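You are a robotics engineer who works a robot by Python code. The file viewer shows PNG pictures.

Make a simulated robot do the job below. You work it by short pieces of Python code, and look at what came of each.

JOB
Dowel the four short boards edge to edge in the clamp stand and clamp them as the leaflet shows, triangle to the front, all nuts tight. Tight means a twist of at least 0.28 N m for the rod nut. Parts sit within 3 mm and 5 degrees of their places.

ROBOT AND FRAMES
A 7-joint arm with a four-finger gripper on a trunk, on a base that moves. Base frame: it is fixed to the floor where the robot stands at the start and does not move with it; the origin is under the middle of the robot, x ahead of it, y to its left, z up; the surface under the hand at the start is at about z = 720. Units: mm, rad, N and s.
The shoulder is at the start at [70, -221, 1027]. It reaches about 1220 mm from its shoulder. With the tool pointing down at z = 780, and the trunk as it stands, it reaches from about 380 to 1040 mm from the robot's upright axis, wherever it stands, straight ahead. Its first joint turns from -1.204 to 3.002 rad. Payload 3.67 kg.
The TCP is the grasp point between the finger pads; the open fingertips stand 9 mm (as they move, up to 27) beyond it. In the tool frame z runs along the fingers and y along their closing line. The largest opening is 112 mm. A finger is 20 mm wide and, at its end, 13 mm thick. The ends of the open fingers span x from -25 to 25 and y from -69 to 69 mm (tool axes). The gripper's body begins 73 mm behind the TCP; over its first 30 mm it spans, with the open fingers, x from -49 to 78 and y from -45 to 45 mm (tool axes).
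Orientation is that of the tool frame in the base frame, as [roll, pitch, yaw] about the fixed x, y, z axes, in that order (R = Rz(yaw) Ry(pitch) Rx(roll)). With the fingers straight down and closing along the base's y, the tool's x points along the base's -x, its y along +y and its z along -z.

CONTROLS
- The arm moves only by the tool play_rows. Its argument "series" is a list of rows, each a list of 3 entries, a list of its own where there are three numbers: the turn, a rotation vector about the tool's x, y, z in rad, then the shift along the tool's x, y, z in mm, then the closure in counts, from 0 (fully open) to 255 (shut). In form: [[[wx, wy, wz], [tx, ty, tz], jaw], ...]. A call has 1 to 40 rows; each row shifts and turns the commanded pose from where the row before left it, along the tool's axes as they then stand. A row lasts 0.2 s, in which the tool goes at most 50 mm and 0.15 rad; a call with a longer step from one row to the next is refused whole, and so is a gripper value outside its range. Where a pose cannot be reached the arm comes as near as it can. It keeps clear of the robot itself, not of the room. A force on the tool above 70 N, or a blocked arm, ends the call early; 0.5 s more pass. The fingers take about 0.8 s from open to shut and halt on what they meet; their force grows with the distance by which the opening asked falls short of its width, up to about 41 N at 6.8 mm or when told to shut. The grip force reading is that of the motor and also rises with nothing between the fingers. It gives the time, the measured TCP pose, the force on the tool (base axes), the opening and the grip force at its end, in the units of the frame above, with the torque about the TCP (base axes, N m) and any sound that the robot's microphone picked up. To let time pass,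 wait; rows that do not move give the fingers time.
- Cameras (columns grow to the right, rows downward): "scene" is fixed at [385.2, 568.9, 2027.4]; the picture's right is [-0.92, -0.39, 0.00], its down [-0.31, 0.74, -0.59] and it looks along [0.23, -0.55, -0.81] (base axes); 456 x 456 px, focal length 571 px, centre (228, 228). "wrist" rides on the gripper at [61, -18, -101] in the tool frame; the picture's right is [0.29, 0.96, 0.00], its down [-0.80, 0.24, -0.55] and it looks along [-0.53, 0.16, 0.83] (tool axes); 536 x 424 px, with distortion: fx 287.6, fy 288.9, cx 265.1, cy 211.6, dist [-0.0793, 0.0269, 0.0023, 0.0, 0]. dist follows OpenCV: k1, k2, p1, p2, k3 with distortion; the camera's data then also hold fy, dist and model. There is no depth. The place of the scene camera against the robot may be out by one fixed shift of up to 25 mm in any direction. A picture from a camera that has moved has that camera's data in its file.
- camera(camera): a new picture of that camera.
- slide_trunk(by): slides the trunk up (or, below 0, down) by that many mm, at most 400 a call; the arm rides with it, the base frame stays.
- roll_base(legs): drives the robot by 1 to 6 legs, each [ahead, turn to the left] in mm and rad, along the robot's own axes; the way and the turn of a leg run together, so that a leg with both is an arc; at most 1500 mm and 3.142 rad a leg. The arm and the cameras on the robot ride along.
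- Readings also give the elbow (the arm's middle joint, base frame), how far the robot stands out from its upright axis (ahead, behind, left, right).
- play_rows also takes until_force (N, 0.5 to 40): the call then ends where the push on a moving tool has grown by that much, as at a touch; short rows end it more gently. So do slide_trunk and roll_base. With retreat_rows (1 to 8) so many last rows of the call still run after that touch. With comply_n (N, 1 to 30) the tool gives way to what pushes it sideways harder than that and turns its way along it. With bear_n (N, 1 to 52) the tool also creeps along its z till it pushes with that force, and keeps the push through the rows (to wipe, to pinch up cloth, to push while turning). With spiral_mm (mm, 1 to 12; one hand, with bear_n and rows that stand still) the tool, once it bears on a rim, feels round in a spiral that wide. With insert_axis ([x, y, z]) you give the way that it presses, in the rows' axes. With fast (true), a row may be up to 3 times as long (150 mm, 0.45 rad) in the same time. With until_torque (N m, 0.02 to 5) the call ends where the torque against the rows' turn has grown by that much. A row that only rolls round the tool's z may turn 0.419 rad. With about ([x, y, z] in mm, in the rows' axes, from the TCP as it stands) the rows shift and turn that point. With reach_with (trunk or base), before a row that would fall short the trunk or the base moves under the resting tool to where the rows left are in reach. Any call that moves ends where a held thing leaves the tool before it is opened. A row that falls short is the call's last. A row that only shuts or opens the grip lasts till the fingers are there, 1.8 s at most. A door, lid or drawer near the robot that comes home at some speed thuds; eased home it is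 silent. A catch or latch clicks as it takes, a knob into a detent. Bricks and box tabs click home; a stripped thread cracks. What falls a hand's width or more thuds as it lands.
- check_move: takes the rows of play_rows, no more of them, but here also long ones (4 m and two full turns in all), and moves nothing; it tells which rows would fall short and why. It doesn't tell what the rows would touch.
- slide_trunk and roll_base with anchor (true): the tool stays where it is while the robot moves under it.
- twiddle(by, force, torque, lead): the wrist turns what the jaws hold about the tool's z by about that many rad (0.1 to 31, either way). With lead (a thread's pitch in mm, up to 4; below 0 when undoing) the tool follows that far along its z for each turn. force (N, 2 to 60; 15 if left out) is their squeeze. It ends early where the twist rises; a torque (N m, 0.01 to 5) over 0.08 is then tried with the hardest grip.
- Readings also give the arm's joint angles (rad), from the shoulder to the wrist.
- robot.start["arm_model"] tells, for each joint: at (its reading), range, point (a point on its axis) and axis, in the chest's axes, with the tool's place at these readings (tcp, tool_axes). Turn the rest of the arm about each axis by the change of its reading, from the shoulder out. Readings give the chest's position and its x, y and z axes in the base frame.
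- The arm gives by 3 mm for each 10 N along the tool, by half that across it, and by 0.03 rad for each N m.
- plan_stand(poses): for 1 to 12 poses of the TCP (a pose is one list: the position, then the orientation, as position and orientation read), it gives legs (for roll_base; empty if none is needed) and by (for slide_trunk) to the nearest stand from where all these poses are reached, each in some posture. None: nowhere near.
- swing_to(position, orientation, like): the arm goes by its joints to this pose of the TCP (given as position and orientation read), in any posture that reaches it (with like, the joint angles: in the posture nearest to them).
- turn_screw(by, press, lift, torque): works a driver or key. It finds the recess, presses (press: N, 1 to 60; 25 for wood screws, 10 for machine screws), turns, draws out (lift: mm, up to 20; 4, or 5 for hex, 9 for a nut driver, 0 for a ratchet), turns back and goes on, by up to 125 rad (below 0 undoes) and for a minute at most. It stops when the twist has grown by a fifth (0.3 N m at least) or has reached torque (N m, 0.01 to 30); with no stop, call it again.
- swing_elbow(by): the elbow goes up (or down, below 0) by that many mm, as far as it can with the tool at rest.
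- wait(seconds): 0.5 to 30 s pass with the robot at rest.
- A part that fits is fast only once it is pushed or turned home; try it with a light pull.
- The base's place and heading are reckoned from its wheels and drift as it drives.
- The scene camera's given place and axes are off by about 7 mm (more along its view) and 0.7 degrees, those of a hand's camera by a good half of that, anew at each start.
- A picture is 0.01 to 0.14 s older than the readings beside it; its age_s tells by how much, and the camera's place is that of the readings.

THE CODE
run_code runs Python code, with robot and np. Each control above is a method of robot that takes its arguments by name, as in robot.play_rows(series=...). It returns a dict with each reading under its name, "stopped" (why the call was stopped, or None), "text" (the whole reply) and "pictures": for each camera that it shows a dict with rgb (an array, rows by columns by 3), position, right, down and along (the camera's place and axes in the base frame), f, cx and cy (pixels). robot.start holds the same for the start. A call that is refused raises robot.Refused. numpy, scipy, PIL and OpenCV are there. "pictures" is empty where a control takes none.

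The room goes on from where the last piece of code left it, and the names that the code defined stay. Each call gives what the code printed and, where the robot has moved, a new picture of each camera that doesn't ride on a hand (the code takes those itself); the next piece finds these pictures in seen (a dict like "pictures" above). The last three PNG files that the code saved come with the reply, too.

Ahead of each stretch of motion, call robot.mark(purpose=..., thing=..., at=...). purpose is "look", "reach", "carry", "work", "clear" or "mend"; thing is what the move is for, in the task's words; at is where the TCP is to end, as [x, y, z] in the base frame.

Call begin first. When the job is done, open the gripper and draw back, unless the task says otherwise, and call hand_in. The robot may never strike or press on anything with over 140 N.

Request:
begin()

```text
The code runs in /workdir/runs/start0.
time: 0.0
position: [602.8, -417.5, 1206.1]
orientation: [3.142, 0.001, 3.141]
force: [-0.9, -0.4, -0.8]
moment: [-0.01, 0.01, -0.01]
opening: 112.2
grip_force: 0.0
joint angles: [2.96, -0.105, -0.501, 1.758, 0.187, -1.278, -0.536]
elbow: [193.0, -183.1, 1533.2]
trunk travel left (down, up): [-475.0, 365.0]
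robot x, y, heading: [2.2, -2.1, 0.002]
stands out: [664.0, 280.0, 300.0, 497.0]
chest position: [0.2, -0.7, 1026.7]
chest axes: [[1.0, 0.0, -0.0001], [0.0, 1.0, 0.0003], [0.0001, -0.0003, 1.0]]
at 0 s; pictures: scene
```

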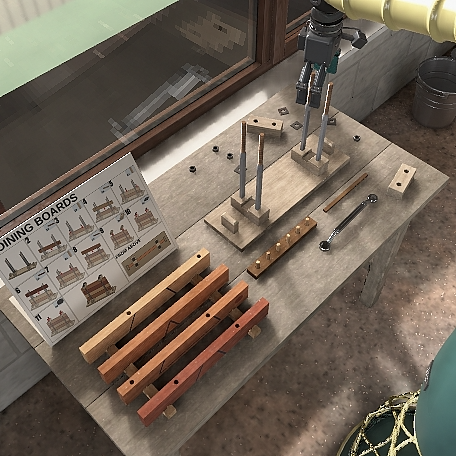

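```python
import cv2, json
from PIL import Image
print({k:(v if k not in('pictures',) else list(v.keys())) for k,v in robot.start.items()})
s=robot.camera(camera='scene'); w=robot.camera(camera='wrist')
print(w['text'])
ps=s['pictures']['scene']; pw=w['pictures']['wrist']
print({k:v for k,v in ps.items() if k!='rgb'});print({k:v for k,v in pw.items() if k!='rgb'})
Image.fromarray(ps['rgb']).resize((1368,1368),Image.LANCZOS).save('s.png')
Image.fromarray(pw['rgb']).resize((1072,848),Image.LANCZOS).save('w.png')
```

```text
{'stopped': None, 'text': 'time: 0.0\nposition: [602.8, -417.5, 1206.1]\norientation: [3.142, 0.001, 3.141]\nforce: [-0.9, -0.4, -0.8]\nmoment: [-0.01, 0.01, -0.01]\nopening: 112.2\ngrip_force: 0.0\njoint angles: [2.96, -0.105, -0.501, 1.758, 0.187, -1.278, -0.536]\nelbow: [193.0, -183.1, 1533.2]\ntrunk travel left (down, up): [-475.0, 365.0]\nrobot x, y, heading: [2.2, -2.1, 0.002]\nstands out: [664.0, 280.0, 300.0, 497.0]\nchest position: [0.2, -0.7, 1026.7]\nchest axes: [[1.0, 0.0, -0.0001], [0.0, 1.0, 0.0003], [0.0001, -0.0003, 1.0]]', 'time': 0.0, 'position': [602.8, -417.5, 1206.1], 'orientation': [3.142, 0.001, 3.141], 'force': [-0.9, -0.4, -0.8], 'moment': [-0.01, 0.01, -0.01], 'opening': 112.2, 'grip_force': 0.0, 'joint angles': [2.96, -0.105, -0.501, 1.758, 0.187, -1.278, -0.536], 'elbow': [193.0, -183.1, 1533.2], 'trunk travel left (down, up)': [-475.0, 365.0], 'robot x, y, heading': [2.2, -2.1, 0.002], 'stands out': [664.0, 280.0, 300.0, 497.0], 'chest position': [0.2, -0.7, 1026.7], 'chest axes': [[1.0, 0.0, -0.0001], [0.0, 1.0, 0.0003], [0.0001, -0.0003, 1.0]], 'pictures': ['scene', 'wrist'], 'arm_model': {'at': [2.96008, -0.10524, -0.50056, 1.7572, 0.18623, -1.27828, -0.53547], 'range': [[-1.15192, 2.96706], [-0.40143, 2.56563], [-2.56563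, 2.56563], [0.03491, 2.51327], [-2.86234, 2.86234], [-2.00713, 2.00713], [-3.00197, 3.00197]], 'point': [[69.9, -135.8, 0.1], [69.9, -221.1, 0.2], [97.9, -204.7, 152.7], [195.1, -183.8, 504.8], [333.9, -258.3, 495.0], [602.8, -417.7, 401.0], [602.8, -417.8, 346.0]], 'axis': [[0.0, -1.0, 0.0003], [0.9836, -0.0001, -0.1805], [0.1795, 0.1054, 0.9781], [0.4554, 0.8724, -0.1776], [0.8236, -0.4886, -0.2879], [-0.5101, -0.8601, 0.0003], [0.0002, -0.0004, -1.0]], 'slides': [False, False, False, False, False, False, False], 'tcp': [602.8, -417.8, 179.5], 'tool_axes': [[-1.0, -0.0001, -0.0002], [-0.0001, 1.0, -0.0004], [0.0002, -0.0004, -1.0]]}}
taken
{'position': array([ 385.2,  568.9, 2027.4]), 'right': array([-0.9204, -0.3909,  0.    ]), 'down': array([-0.3148,  0.7413, -0.5927]), 'along': array([ 0.2317, -0.5455, -0.8054]), 'f': 570.9, 'cx': 228.0, 'cy': 228.0, 'age_s': 0.074}
{'position': array([ 542.5, -436.1, 1306.6]), 'right': array([-2.891e-01,  9.573e-01,  8.000e-04]), 'down': array([0.797 , 0.2402, 0.5541]), 'along': array([ 0.5303,  0.1608, -0.8324]), 'f': 287.6, 'cx': 265.1, 'cy': 211.6, 'fy': 288.9, 'dist': array([-0.0793,  0.0269,  0.0023,  0.    ,  0.    ]), 'model': 'radial', 'age_s': 0.035}
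at 0 s; pictures: s.png, w.png
```

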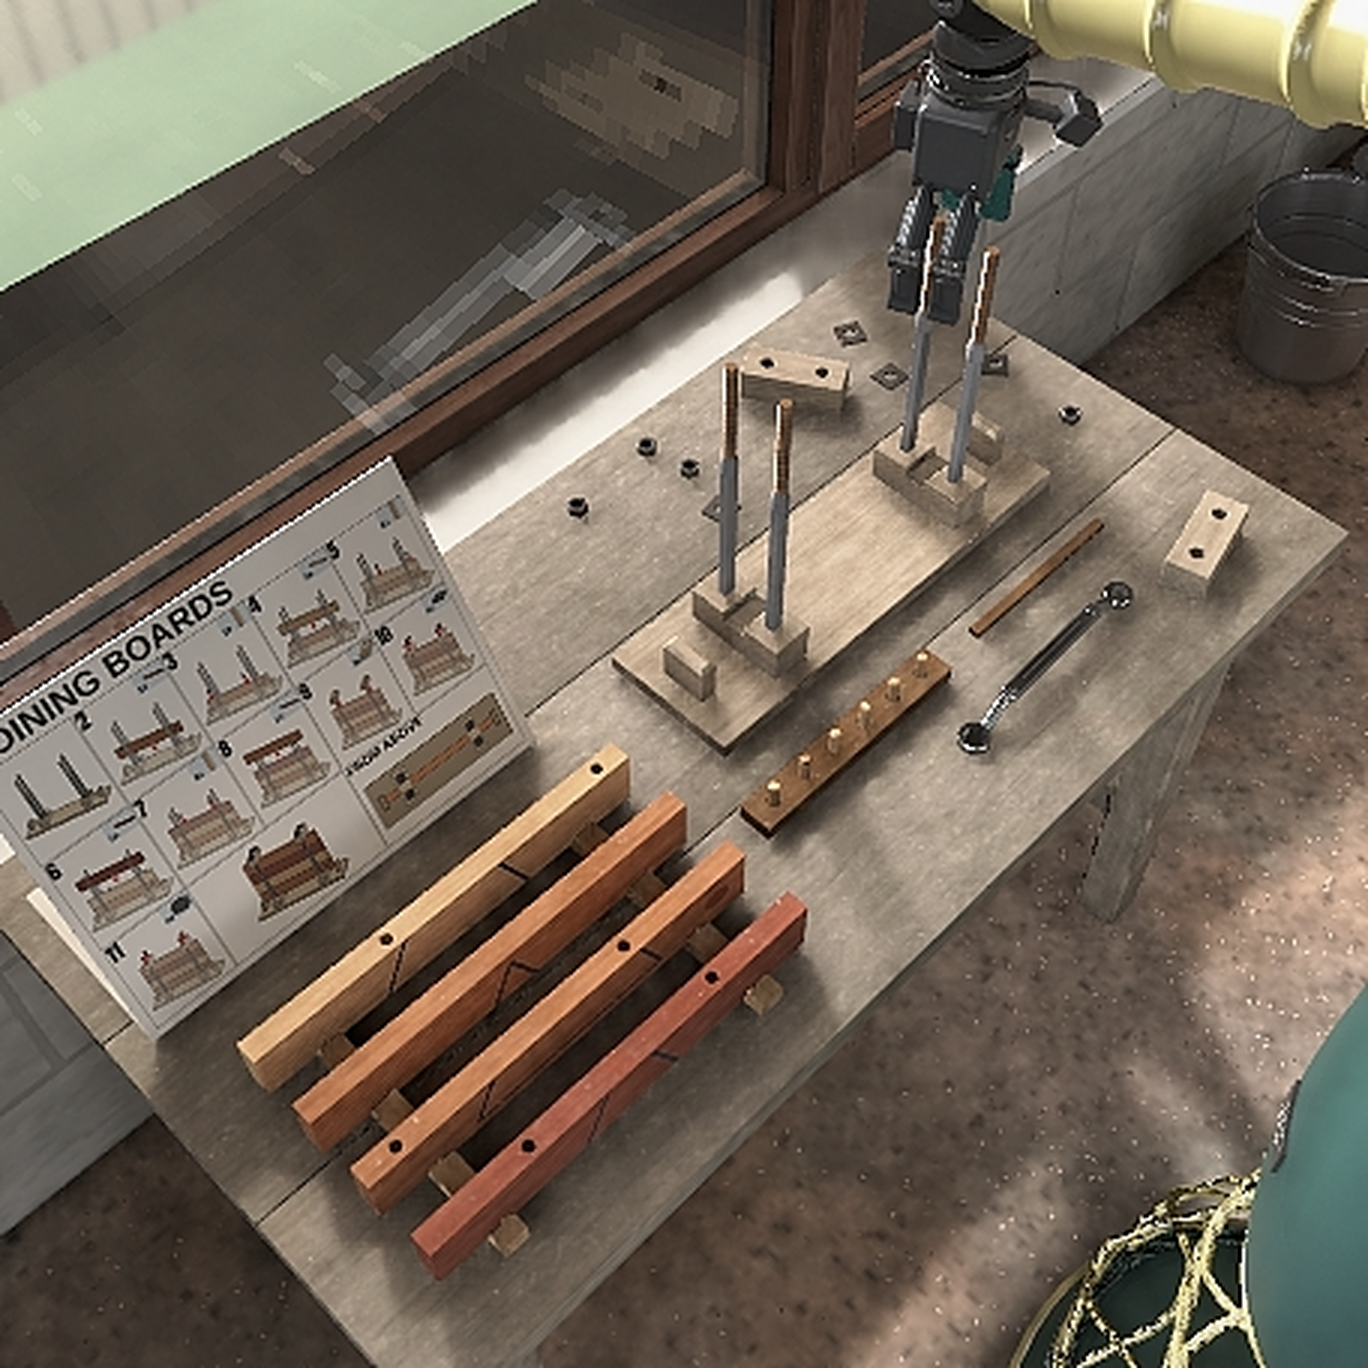

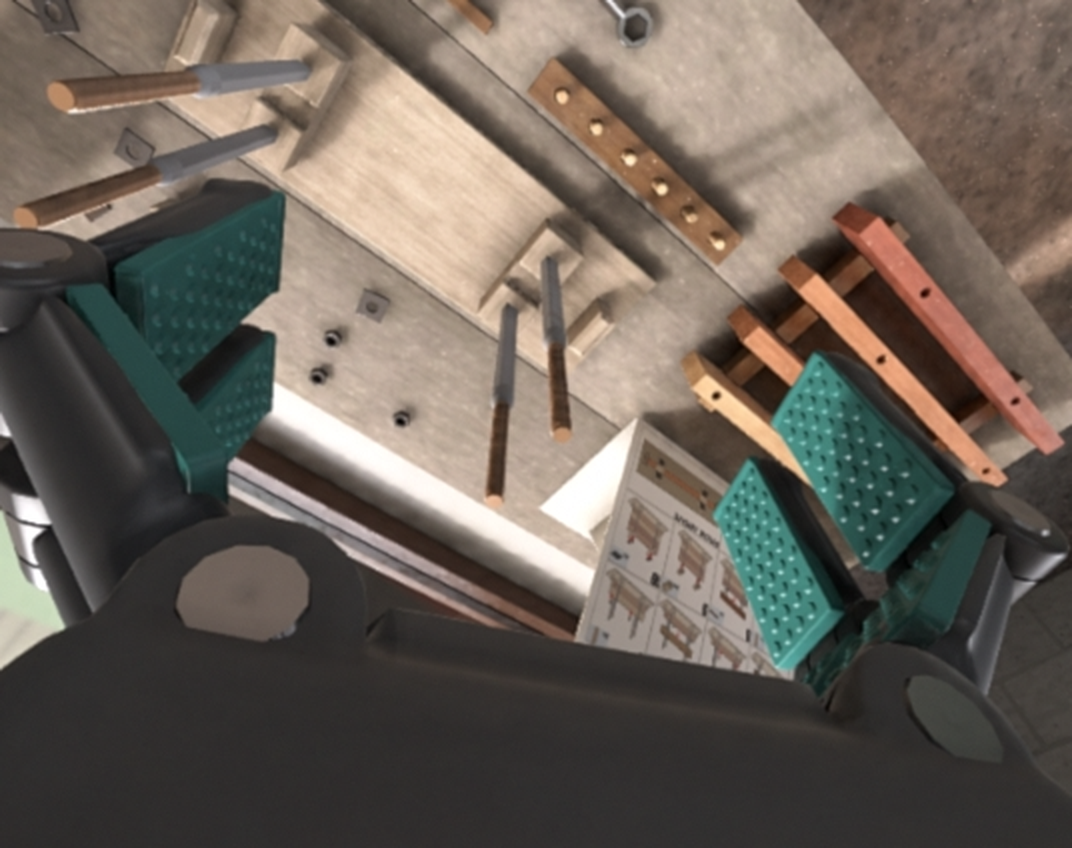

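```python
from scipy.spatial.transform import Rotation as Rot
def grab(cam,n=4):
    ims=[]
    for i in range(n):
        p=robot.camera(camera=cam)['pictures'][cam]; ims.append(p['rgb'].astype(float))
    p=dict(p); p['rgb']=np.clip(np.mean(ims,0),0,255).astype(np.uint8); p['std']=np.std(ims,0).mean()
    return p
def crop(p,x0,y0,x1,y1,k,name,grid=False):
    im=cv2.resize(p['rgb'][y0:y1,x0:x1],None,fx=k,fy=k,interpolation=cv2.INTER_CUBIC)
    if grid:
        for x in range((x0//grid+1)*grid,x1,grid):
            X=int((x-x0+.5)*k); cv2.line(im,(X,0),(X,8),(255,255,0),1); cv2.putText(im,str(x),(X-12,20),0,.4,(255,255,0),1)
        for y in range((y0//grid+1)*grid,y1,grid):
            Y=int((y-y0+.5)*k); cv2.line(im,(0,Y),(8,Y),(255,255,0),1); cv2.putText(im,str(y),(10,Y+4),0,.4,(255,255,0),1)
    Image.fromarray(im).save(name)
S0=grab('scene',12); W0=grab('wrist',12); print(S0['std'],W0['std'])
src=np.float32([[-20,260],[130,152],[177,249],[52,345]]); dst=np.float32([[0,0],[1400,0],[1400,1000],[0,1000]])
H=cv2.getPerspectiveTransform(src,dst)
Image.fromarray(cv2.warpPerspective(S0['rgb'],H,(1400,1000),flags=cv2.INTER_CUBIC)).save('leaf.png')
crop(S0,70,235,280,435,6,'boards.png',10)
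crop(S0,180,60,430,290,5,'stand.png',10)
```

```text
0.7114359807069617 4.40662382062496
at 0 s; pictures: leaf.png, boards.png, stand.png
```

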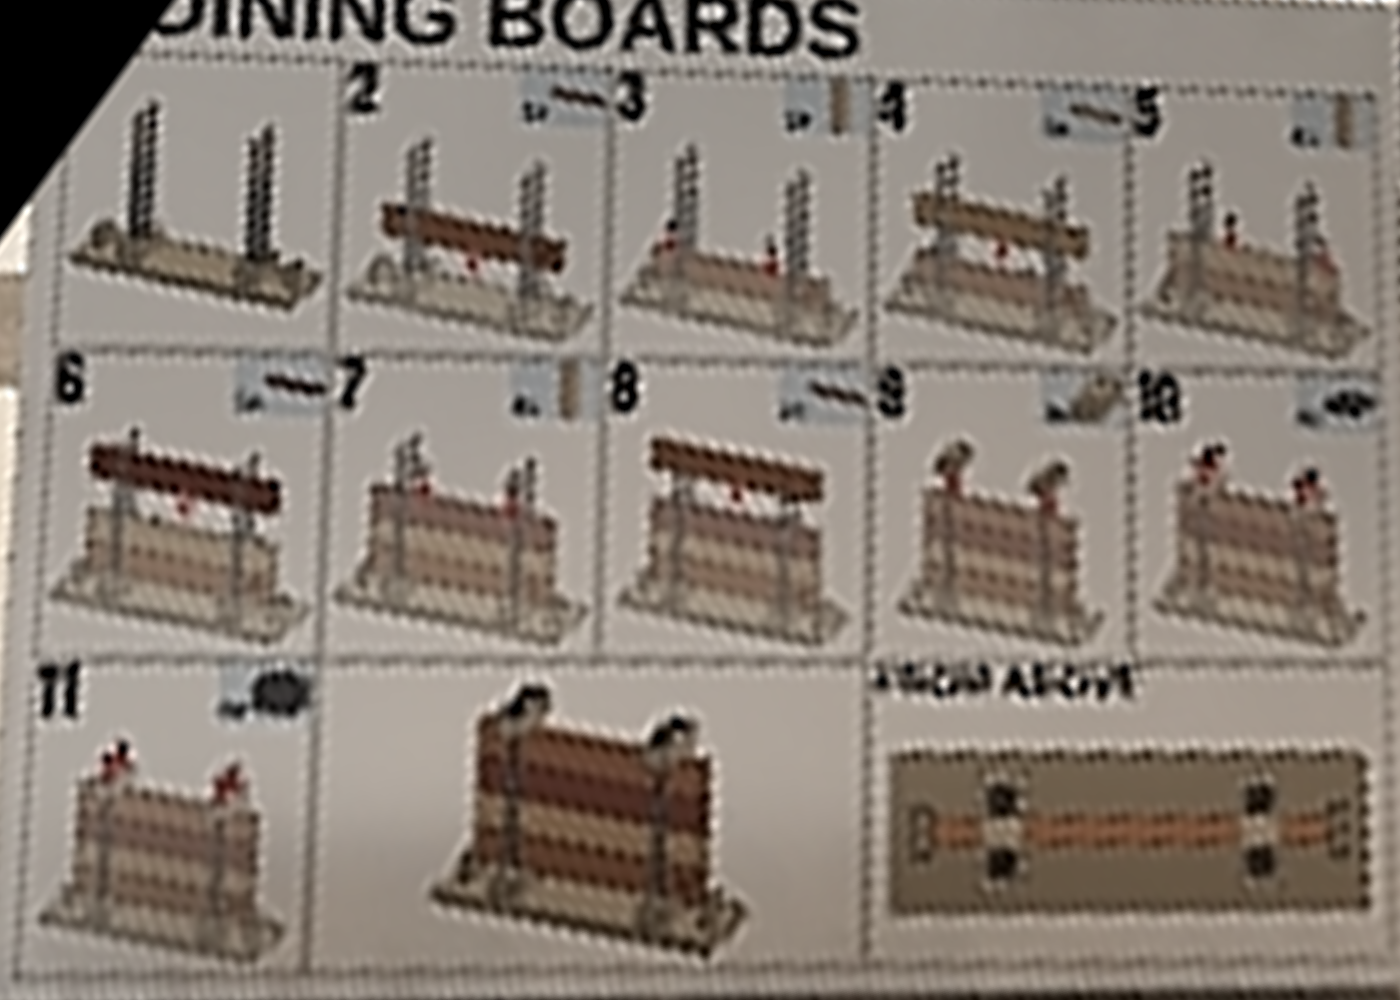

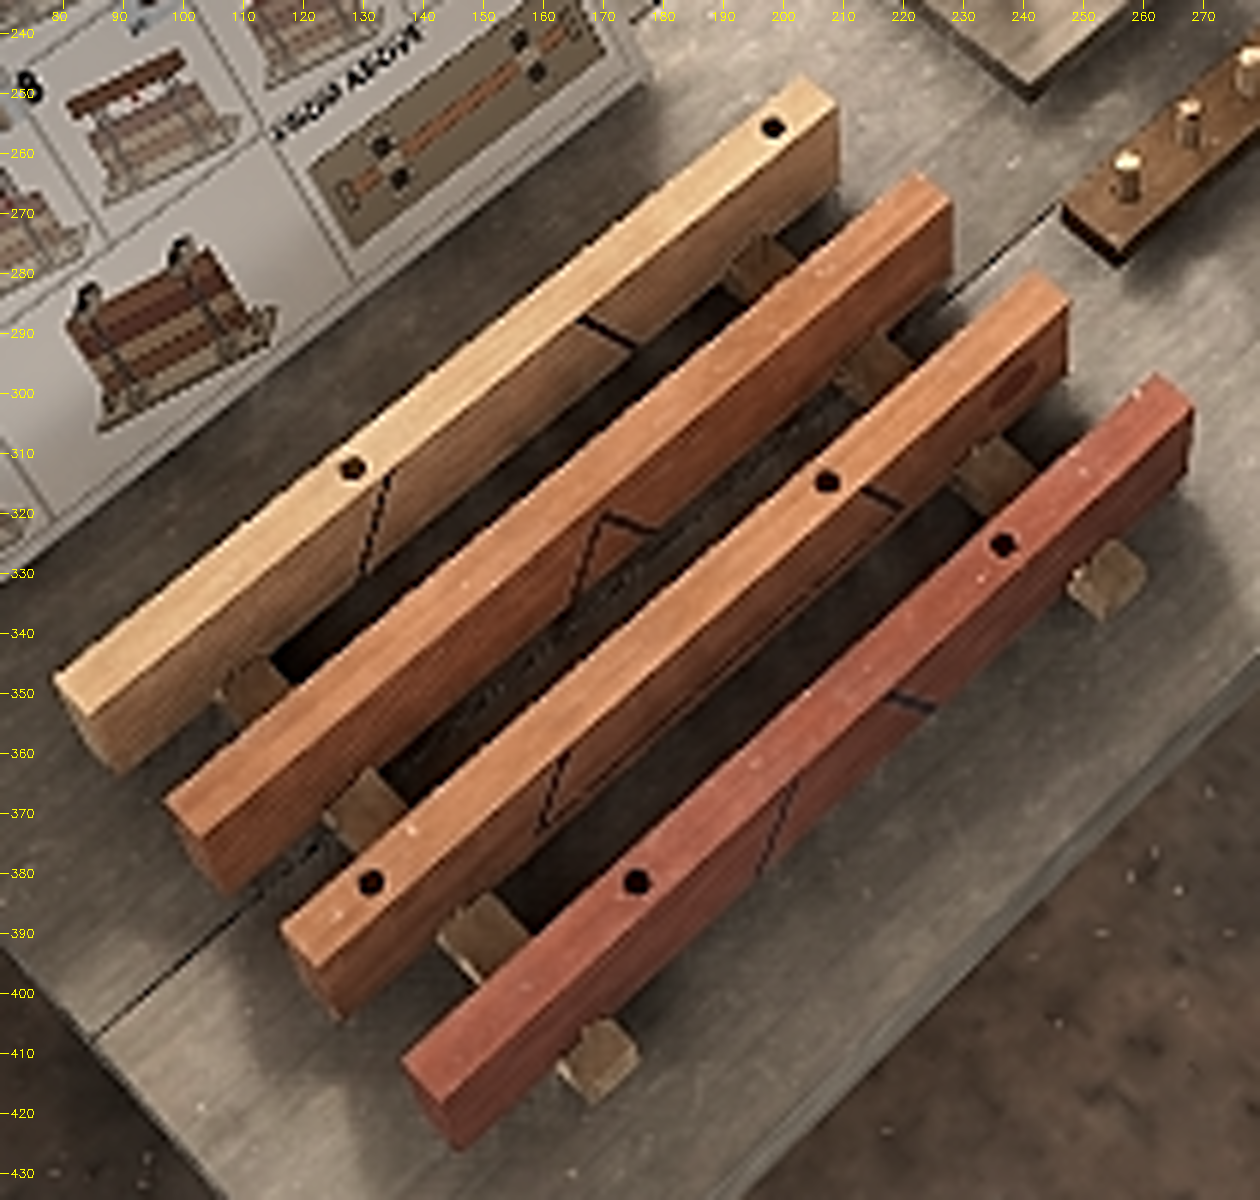

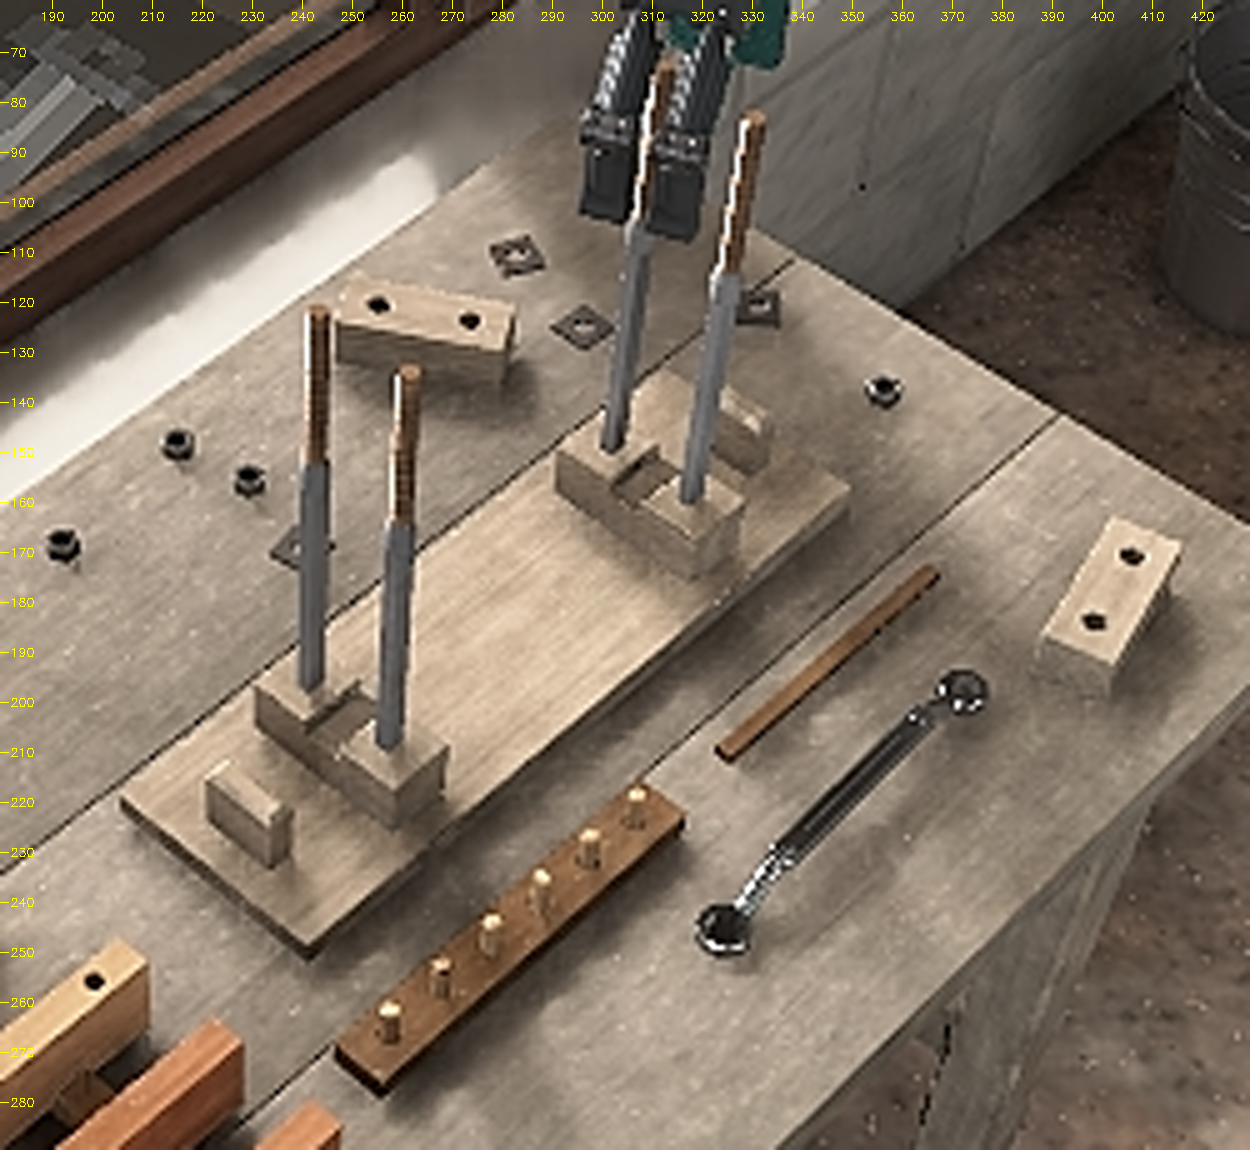

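```python
def camR(p): return np.array([p['right'],p['down'],p['along']],float)
def proj(p,X):
    X=np.atleast_2d(np.array(X,float)); c=(X-p['position'])@camR(p).T
    x=c[:,0]/c[:,2]; y=c[:,1]/c[:,2]
    if 'dist' in p:
        k1,k2,p1,p2,k3=p['dist']; r2=x*x+y*y; d=1+k1*r2+k2*r2*r2+k3*r2**3
        x,y=x*d+2*p1*x*y+p2*(r2+2*x*x), y*d+p1*(r2+2*y*y)+2*p2*x*y
    return np.stack([p['f']*x+p['cx'],p.get('fy',p['f'])*y+p['cy']],1)
def ray(p,uv):
    u,v=uv; x=(u-p['cx'])/p['f']; y=(v-p['cy'])/p.get('fy',p['f'])
    if 'dist' in p:
        k1,k2,p1,p2,k3=p['dist']; x0,y0=x,y
        for i in range(30):
            r2=x*x+y*y; d=1+k1*r2+k2*r2*r2+k3*r2**3
            x,y=(x0-2*p1*x*y-p2*(r2+2*x*x))/d,(y0-p1*(r2+2*y*y)-2*p2*x*y)/d
    d=np.array([x,y,1])@camR(p); return d/np.linalg.norm(d)
def onz(p,uv,z):
    d=ray(p,uv); return p['position']+d*(z-p['position'][2])/d[2]
def tri(obs):
    A=np.zeros((3,3)); b=np.zeros(3)
    for p,uv in obs:
        d=ray(p,uv); M=np.eye(3)-np.outer(d,d); A+=M; b+=M@p['position']
    X=np.linalg.solve(A,b)
    return X,[np.round(np.linalg.norm(np.cross(X-p['position'],ray(p,uv))),1) for p,uv in obs]
np.set_printoptions(precision=2,suppress=True,linewidth=160)
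def ortho(p,z,xr,yr,k,name=None,step=50):
    xs=np.arange(xr[1],xr[0],-1/k); ys=np.arange(yr[1],yr[0],-1/k)
    Y,X=np.meshgrid(ys,xs); P=np.stack([X.ravel(),Y.ravel(),np.full(X.size,z)],1)
    uv=proj(p,P).astype(np.float32); 
    bad=((P-p['position'])@np.array(p['along']))<=1; uv[bad]=-100
    im=cv2.remap(p['rgb'],uv[:,0].reshape(X.shape),uv[:,1].reshape(X.shape),cv2.INTER_CUBIC)
    if name:
        im2=im.copy()
        for x in np.arange(np.ceil(xr[0]/step)*step,xr[1],step):
            r=int((xr[1]-x)*k); cv2.line(im2,(0,r),(12,r),(255,255,0),1); cv2.putText(im2,str(int(x)),(14,r+4),0,.4,(255,255,0),1)
            for y in np.arange(np.ceil(yr[0]/step)*step,yr[1],step):
                c=int((yr[1]-y)*k); cv2.circle(im2,(c,r),1,(0,255,255),-1)
        for y in np.arange(np.ceil(yr[0]/step)*step,yr[1],step):
            c=int((yr[1]-y)*k); cv2.line(im2,(c,0),(c,12),(255,255,0),1); cv2.putText(im2,str(int(y)),(c-14,24),0,.4,(255,255,0),1)
        Image.fromarray(im2).save(name)
    return im
ortho(S0,720,(250,1150),(-950,450),1,'o.png',100)
ortho(W0,720,(250,1150),(-950,450),1,'ow.png',100)
crop(W0,0,0,536,300,3,'w.png',20)
```

```text
at 0 s; pictures: o.png, ow.png, w.png
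```

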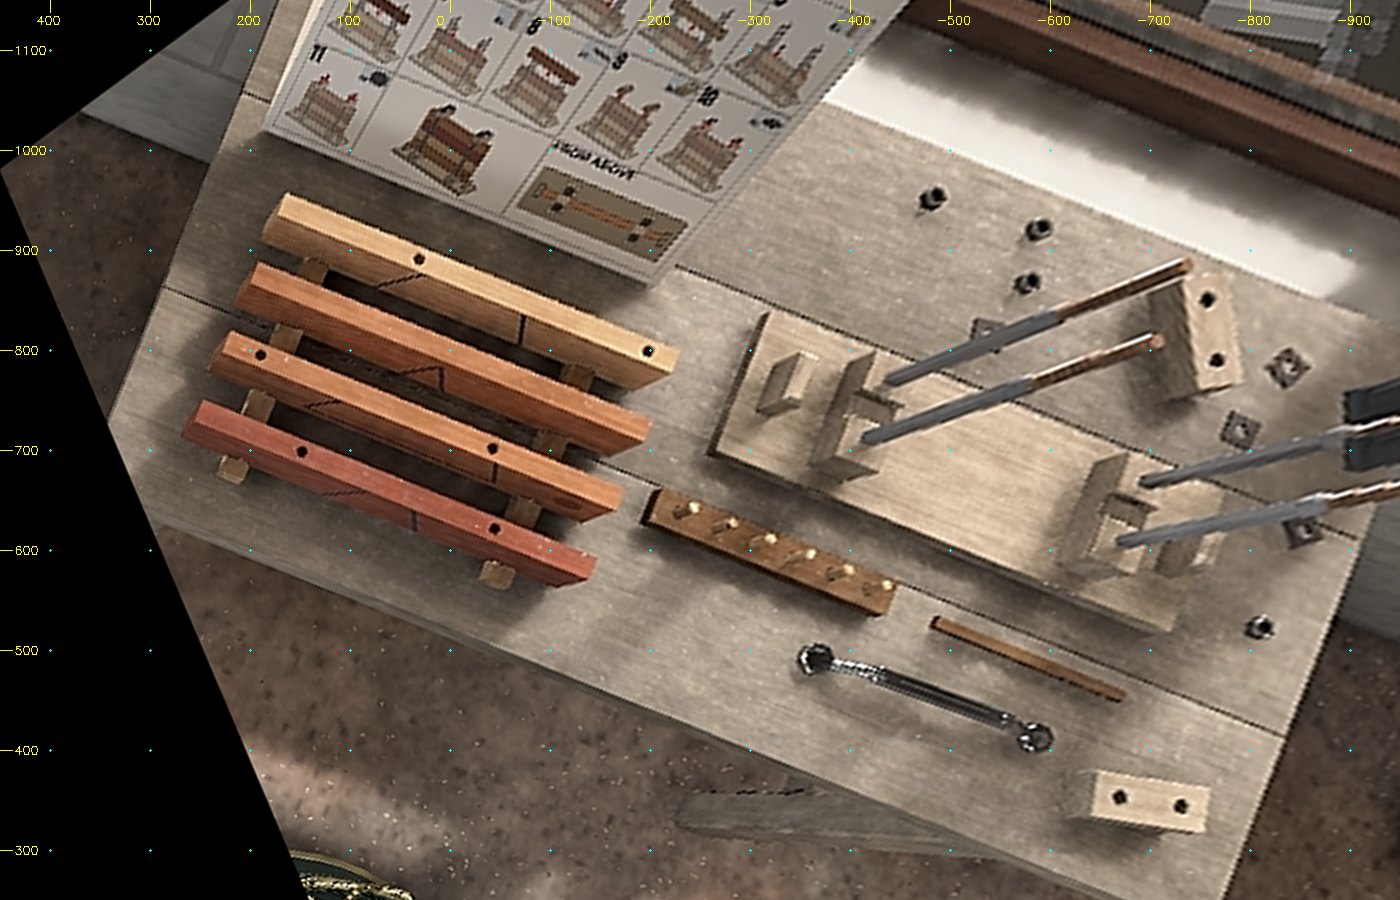

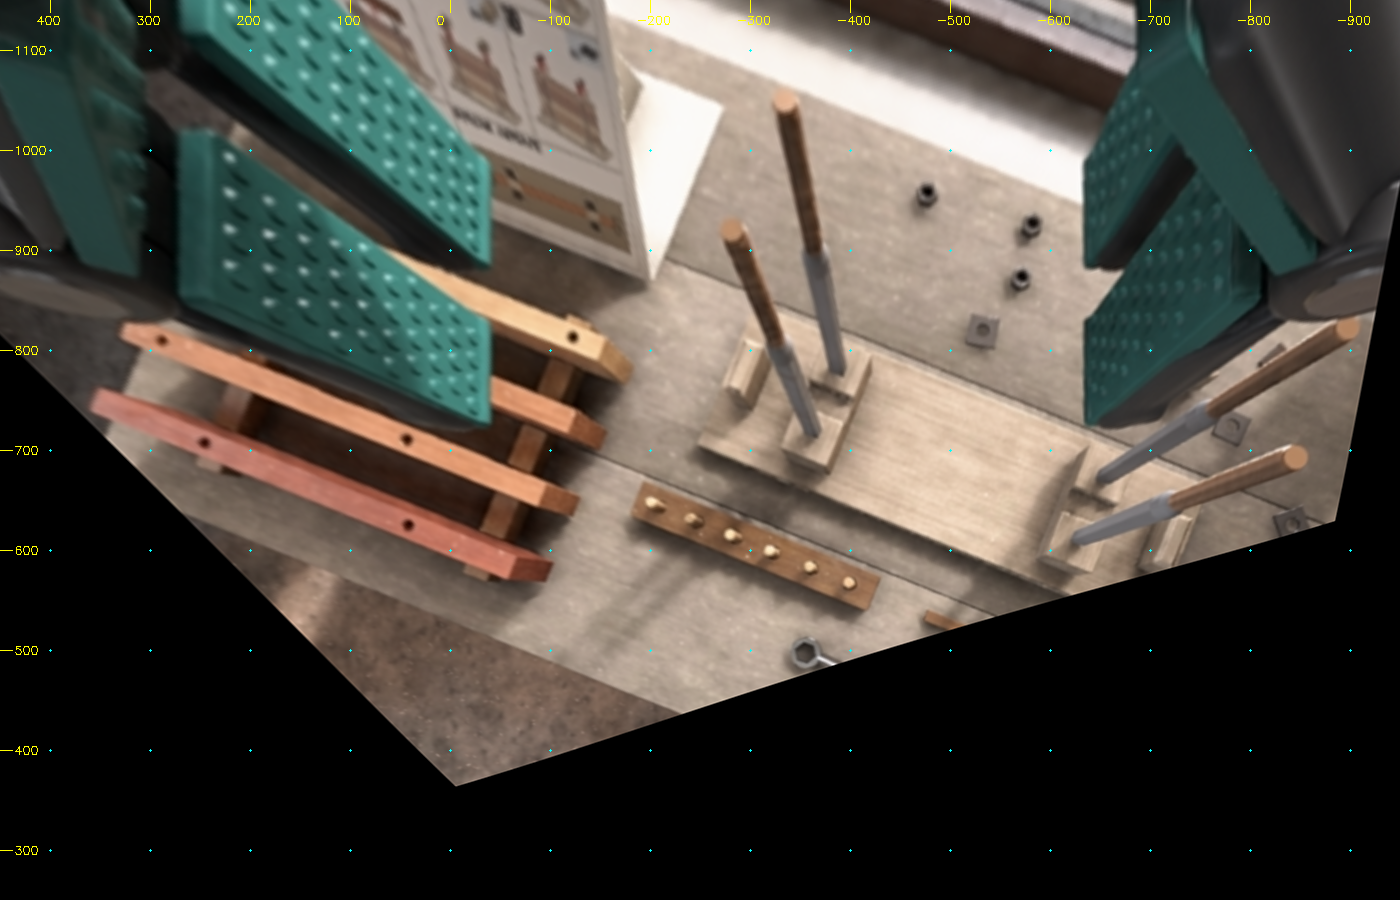

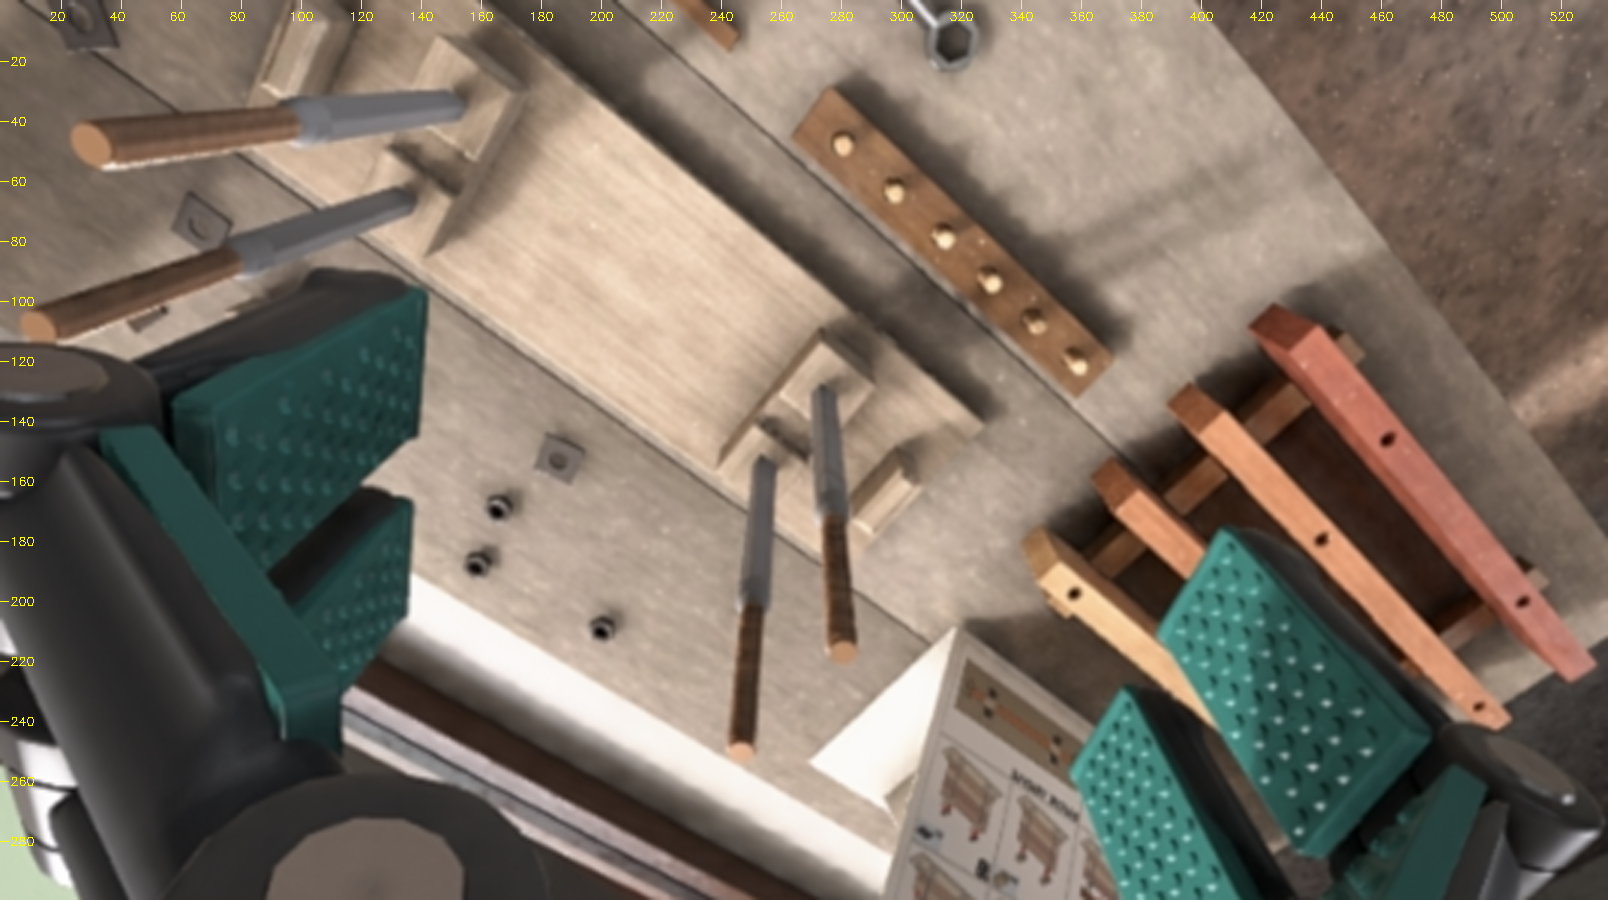

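```python
cs=lambda X,Y:(180+X/5-.5,60+Y/5-.5); cb=lambda X,Y:(70+X/6-.5,235+Y/6-.5); cw=lambda X,Y:(X/3-.5,Y/3-.5)
M={'A':(cs(318,312),cw(741,751)),'B':(cs(410,371),cw(843,652)),'C':(cs(666,63),cw(38,326)),'D':(cs(755,118),cw(91,144)),
'n1':(cs(63,546),cw(602,628)),'n2':(cs(178,444),cw(478,563)),'n3':(cs(249,480),cw(499,507)),
'w1':(cs(302,549),cw(559,459)),'w3':(cs(583,327),cw(201,223)),'w4':(cs(758,308),cw(85,25)),
'd1':(cs(390,1008),cw(1079,366)),'d2':(cs(441,962),cw(1037,324)),'d3':(cs(491,918),cw(992,284)),'d4':(cs(541,875),cw(945,238)),'d5':(cs(590,833),cw(895,193)),'d6':(cs(637,793),cw(843,145)),
'lR':(cb(773,127),cw(1074,594)),'kR':(cb(827,482),cw(1322,539)),'kL':(cb(371,882),cw(1479,707)),'rR':(cb(1003,545),cw(1388,439)),'rL':(cb(637,882),cw(1523,602))}
for k,(a,b) in M.items(): print(k,*tri([(S0,a),(W0,b)]))
from scipy.optimize import least_squares
def adj(p,x):
    q=dict(p); R=Rot.from_rotvec(x[3:6]).as_matrix(); q['position']=p['position']+x[:3]
    for k in('right','down','along'): q[k]=R@p[k]
    return q
def res(x):
    s=adj(S0,x[:6]); w=adj(W0,x[6:]); r=[]
    for k,(a,b) in M.items():
        X,_=tri([(s,a),(w,b)]); r+=list((proj(s,X)[0]-a)/.4)+list((proj(w,X)[0]-b)/.4)
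        if k[0]=='w': r.append((X[2]-723)/3)
    return np.r_[r,x[:3]/14,x[3:6]/.008,x[6:9]/2.5,x[9:]/.005]
sol=least_squares(res,np.zeros(12),x_scale=[1,1,1,.001,.001,.001]*2); print(sol.x*np.array([1,1,1,57,57,57]*2),sol.cost)
S1=adj(S0,sol.x[:6]); W1=adj(W0,sol.x[6:]); P0={}
for k,(a,b) in M.items(): P0[k],e=tri([(S1,a),(W1,b)]); print(k,P0[k],e)
```

```text
A [ 754.06 -394.05 1061.82] [np.float64(0.4), np.float64(0.4)]
B [ 698.33 -372.2  1063.9 ] [np.float64(0.3), np.float64(0.3)]
C [ 650.07 -613.28 1082.42] [np.float64(1.2), np.float64(1.2)]
D [ 598.34 -592.99 1081.25] [np.float64(1.7), np.float64(1.7)]
n1 [ 948.84 -476.5   727.13] [np.float64(0.3), np.float64(0.3)]
n2 [ 916.12 -578.78  731.03] [np.float64(0.9), np.float64(0.9)]
n3 [ 863.43 -567.94  731.28] [np.float64(0.3), np.float64(0.3)]
w1 [ 813.54 -530.72  728.4 ] [np.float64(1.0), np.float64(1.0)]
w3 [ 715.   -769.23  740.36] [np.float64(0.4), np.float64(0.4)]
w4 [ 618.88 -819.25  750.53] [np.float64(4.8), np.float64(4.8)]
d1 [ 637.61 -218.78  762.36] [np.float64(2.5), np.float64(2.5)]
d2 [ 622.31 -255.91  763.37] [np.float64(1.8), np.float64(1.8)]
d3 [ 608.03 -292.44  764.48] [np.float64(2.5), np.float64(2.5)]
d4 [ 592.41 -329.35  765.15] [np.float64(2.2), np.float64(2.2)]
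d5 [ 577.57 -365.92  766.17] [np.float64(2.9), np.float64(2.9)]
d6 [ 562.64 -402.15  766.28] [np.float64(3.0), np.float64(3.0)]
lR [ 780.13 -159.02  787.55] [np.float64(2.0), np.float64(2.0)]
kR [688.65 -11.51 786.47] [np.float64(2.5), np.float64(2.5)]
kL [777.89 207.82 784.79] [np.float64(2.4), np.float64(2.4)]
rR [612.56 -13.01 786.69] [np.float64(2.8), np.float64(2.8)]
rL [686.14 169.05 785.37] [np.float64(2.9), np.float64(2.9)]
[  4.96 -19.52 -16.41   0.18  -0.16   0.05  -0.16   0.62   2.21  -0.21  -0.02  -0.01] 13.81829810244965
A [ 756.37 -393.71 1060.57] [np.float64(0.0), np.float64(0.0)]
B [ 700.83 -371.65 1062.55] [np.float64(0.0), np.float64(0.0)]
C [ 659.37 -630.01 1063.6 ] [np.float64(0.3), np.float64(0.3)]
D [ 605.62 -609.74 1061.11] [np.float64(0.2), np.float64(0.2)]
n1 [ 951.23 -478.28  725.87] [np.float64(0.5), np.float64(0.5)]
n2 [ 920.42 -582.02  726.44] [np.float64(0.4), np.float64(0.4)]
n3 [ 867.96 -571.37  726.07] [np.float64(0.4), np.float64(0.4)]
w1 [ 817.68 -533.66  723.87] [np.float64(0.3), np.float64(0.3)]
w3 [ 723.96 -786.02  718.76] [np.float64(0.9), np.float64(0.9)]
w4 [ 626.54 -841.67  723.93] [np.float64(1.6), np.float64(1.6)]
d1 [ 639.88 -220.7   765.65] [np.float64(0.1), np.float64(0.1)]
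d2 [ 624.82 -257.49  766.18] [np.float64(0.8), np.float64(0.8)]
d3 [ 610.76 -293.74  766.74] [np.float64(0.3), np.float64(0.3)]
d4 [ 595.36 -330.45  766.85] [np.float64(0.7), np.float64(0.7)]
d5 [ 580.71 -366.89  767.24] [np.float64(0.2), np.float64(0.2)]
d6 [ 565.96 -403.06  766.74] [np.float64(0.2), np.float64(0.2)]
lR [ 780.76 -161.51  791.21] [np.float64(0.5), np.float64(0.5)]
kR [689.71 -16.15 791.69] [np.float64(0.2), np.float64(0.2)]
kL [777.3  199.33 791.02] [np.float64(0.4), np.float64(0.4)]
rR [614.59 -17.72 792.08] [np.float64(0.1), np.float64(0.1)]
rL [686.9  161.17 791.56] [np.float64(0.6), np.float64(0.6)]
at 0 s; pictures: none, as the robot has not moved
```

```python
TH=np.radians(-22.0); O=np.array([680.5,-501.3,0]); RT=Rot.from_euler('z',TH).as_matrix()
def T2B(v,u=None,z=None):
    q=np.array(v,float) if u is None else np.array([v,u,z],float)
    return q@RT.T+O
def B2T(X): return (np.array(X,float)-O)@RT
for k,X in P0.items(): print(k,B2T(X))
def orthoT(p,z,vr,ur,k,name=None,step=20):
    xs=np.arange(vr[1],vr[0],-1/k); ys=np.arange(ur[1],ur[0],-1/k)
    Y,X=np.meshgrid(ys,xs); P=T2B(np.stack([X.ravel(),Y.ravel(),np.full(X.size,z)],1))
    uv=proj(p,P).astype(np.float32)
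    c=(P-p['position'])@camR(p).T; bad=(c[:,2]<=1)|(np.hypot(c[:,0],c[:,1])>1.6*c[:,2]); uv[bad]=-100
    im=cv2.remap(p['rgb'],uv[:,0].reshape(X.shape),uv[:,1].reshape(X.shape),cv2.INTER_CUBIC)
    im2=im.copy()
    if step:
        for x in np.arange(np.ceil(vr[0]/step)*step,vr[1],step):
            r=int(round((vr[1]-x)*k)); cv2.line(im2,(0,r),(10,r),(255,255,0),1); cv2.putText(im2,str(int(x)),(12,r+4),0,.4,(255,255,0),1)
            for y in np.arange(np.ceil(ur[0]/step)*step,ur[1],step):
                c=int(round((ur[1]-y)*k)); cv2.circle(im2,(c,r),1,(0,255,255),-1)
        for y in np.arange(np.ceil(ur[0]/step)*step,ur[1],step):
            c=int(round((ur[1]-y)*k)); cv2.line(im2,(c,0),(c,10),(255,255,0),1); cv2.putText(im2,str(int(y)),(c-12,22),0,.4,(255,255,0),1)
    if name: Image.fromarray(im2).save(name)
    return im2
orthoT(S1,791.5,(-280,60),(280,740),3,'a.png')
a=orthoT(S1,768,(-100,100),(-260,260),3); b=orthoT(W1,768,(-100,100),(-260,260),3); Image.fromarray(np.vstack([a,b])).save('b.png')
print(robot.check_move(series=[[[0,0,-1.0],[100,200,0],0]])['text'])
```

```text
A [  30.04  128.17 1060.57]
B [ -29.72  127.82 1062.55]
C [  28.63 -127.25 1063.6 ]
D [ -28.8  -128.59 1061.11]
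n1 [242.39 122.76 725.87]
n2 [252.68  15.04 726.44]
n3 [200.06   5.25 726.07]
w1 [139.32  21.39 723.87]
w3 [ 146.95 -247.71  718.76]
w4 [  77.47 -335.8   723.93]
d1 [-142.77  244.96  765.65]
d2 [-142.96  205.2   766.18]
d3 [-142.41  166.32  766.74]
d4 [-142.94  126.52  766.85]
d5 [-142.87   87.24  767.24]
d6 [-143.     48.18  766.74]
lR [-34.33 352.6  791.21]
kR [-173.2   453.28  791.69]
kL [-172.71  685.88  791.02]
rR [-242.26  423.67  792.08]
rL [-242.23  616.63  791.56]
would fall short: row 1 (row 1: the arm would meet the robot's body; short by 181.0 mm and 0.803 rad; another posture of the arm reaches the last pose; with reach_with the robot looks for a place from which the rows are in reach)
at 0 s; pictures: scene, a.png, b.png
```

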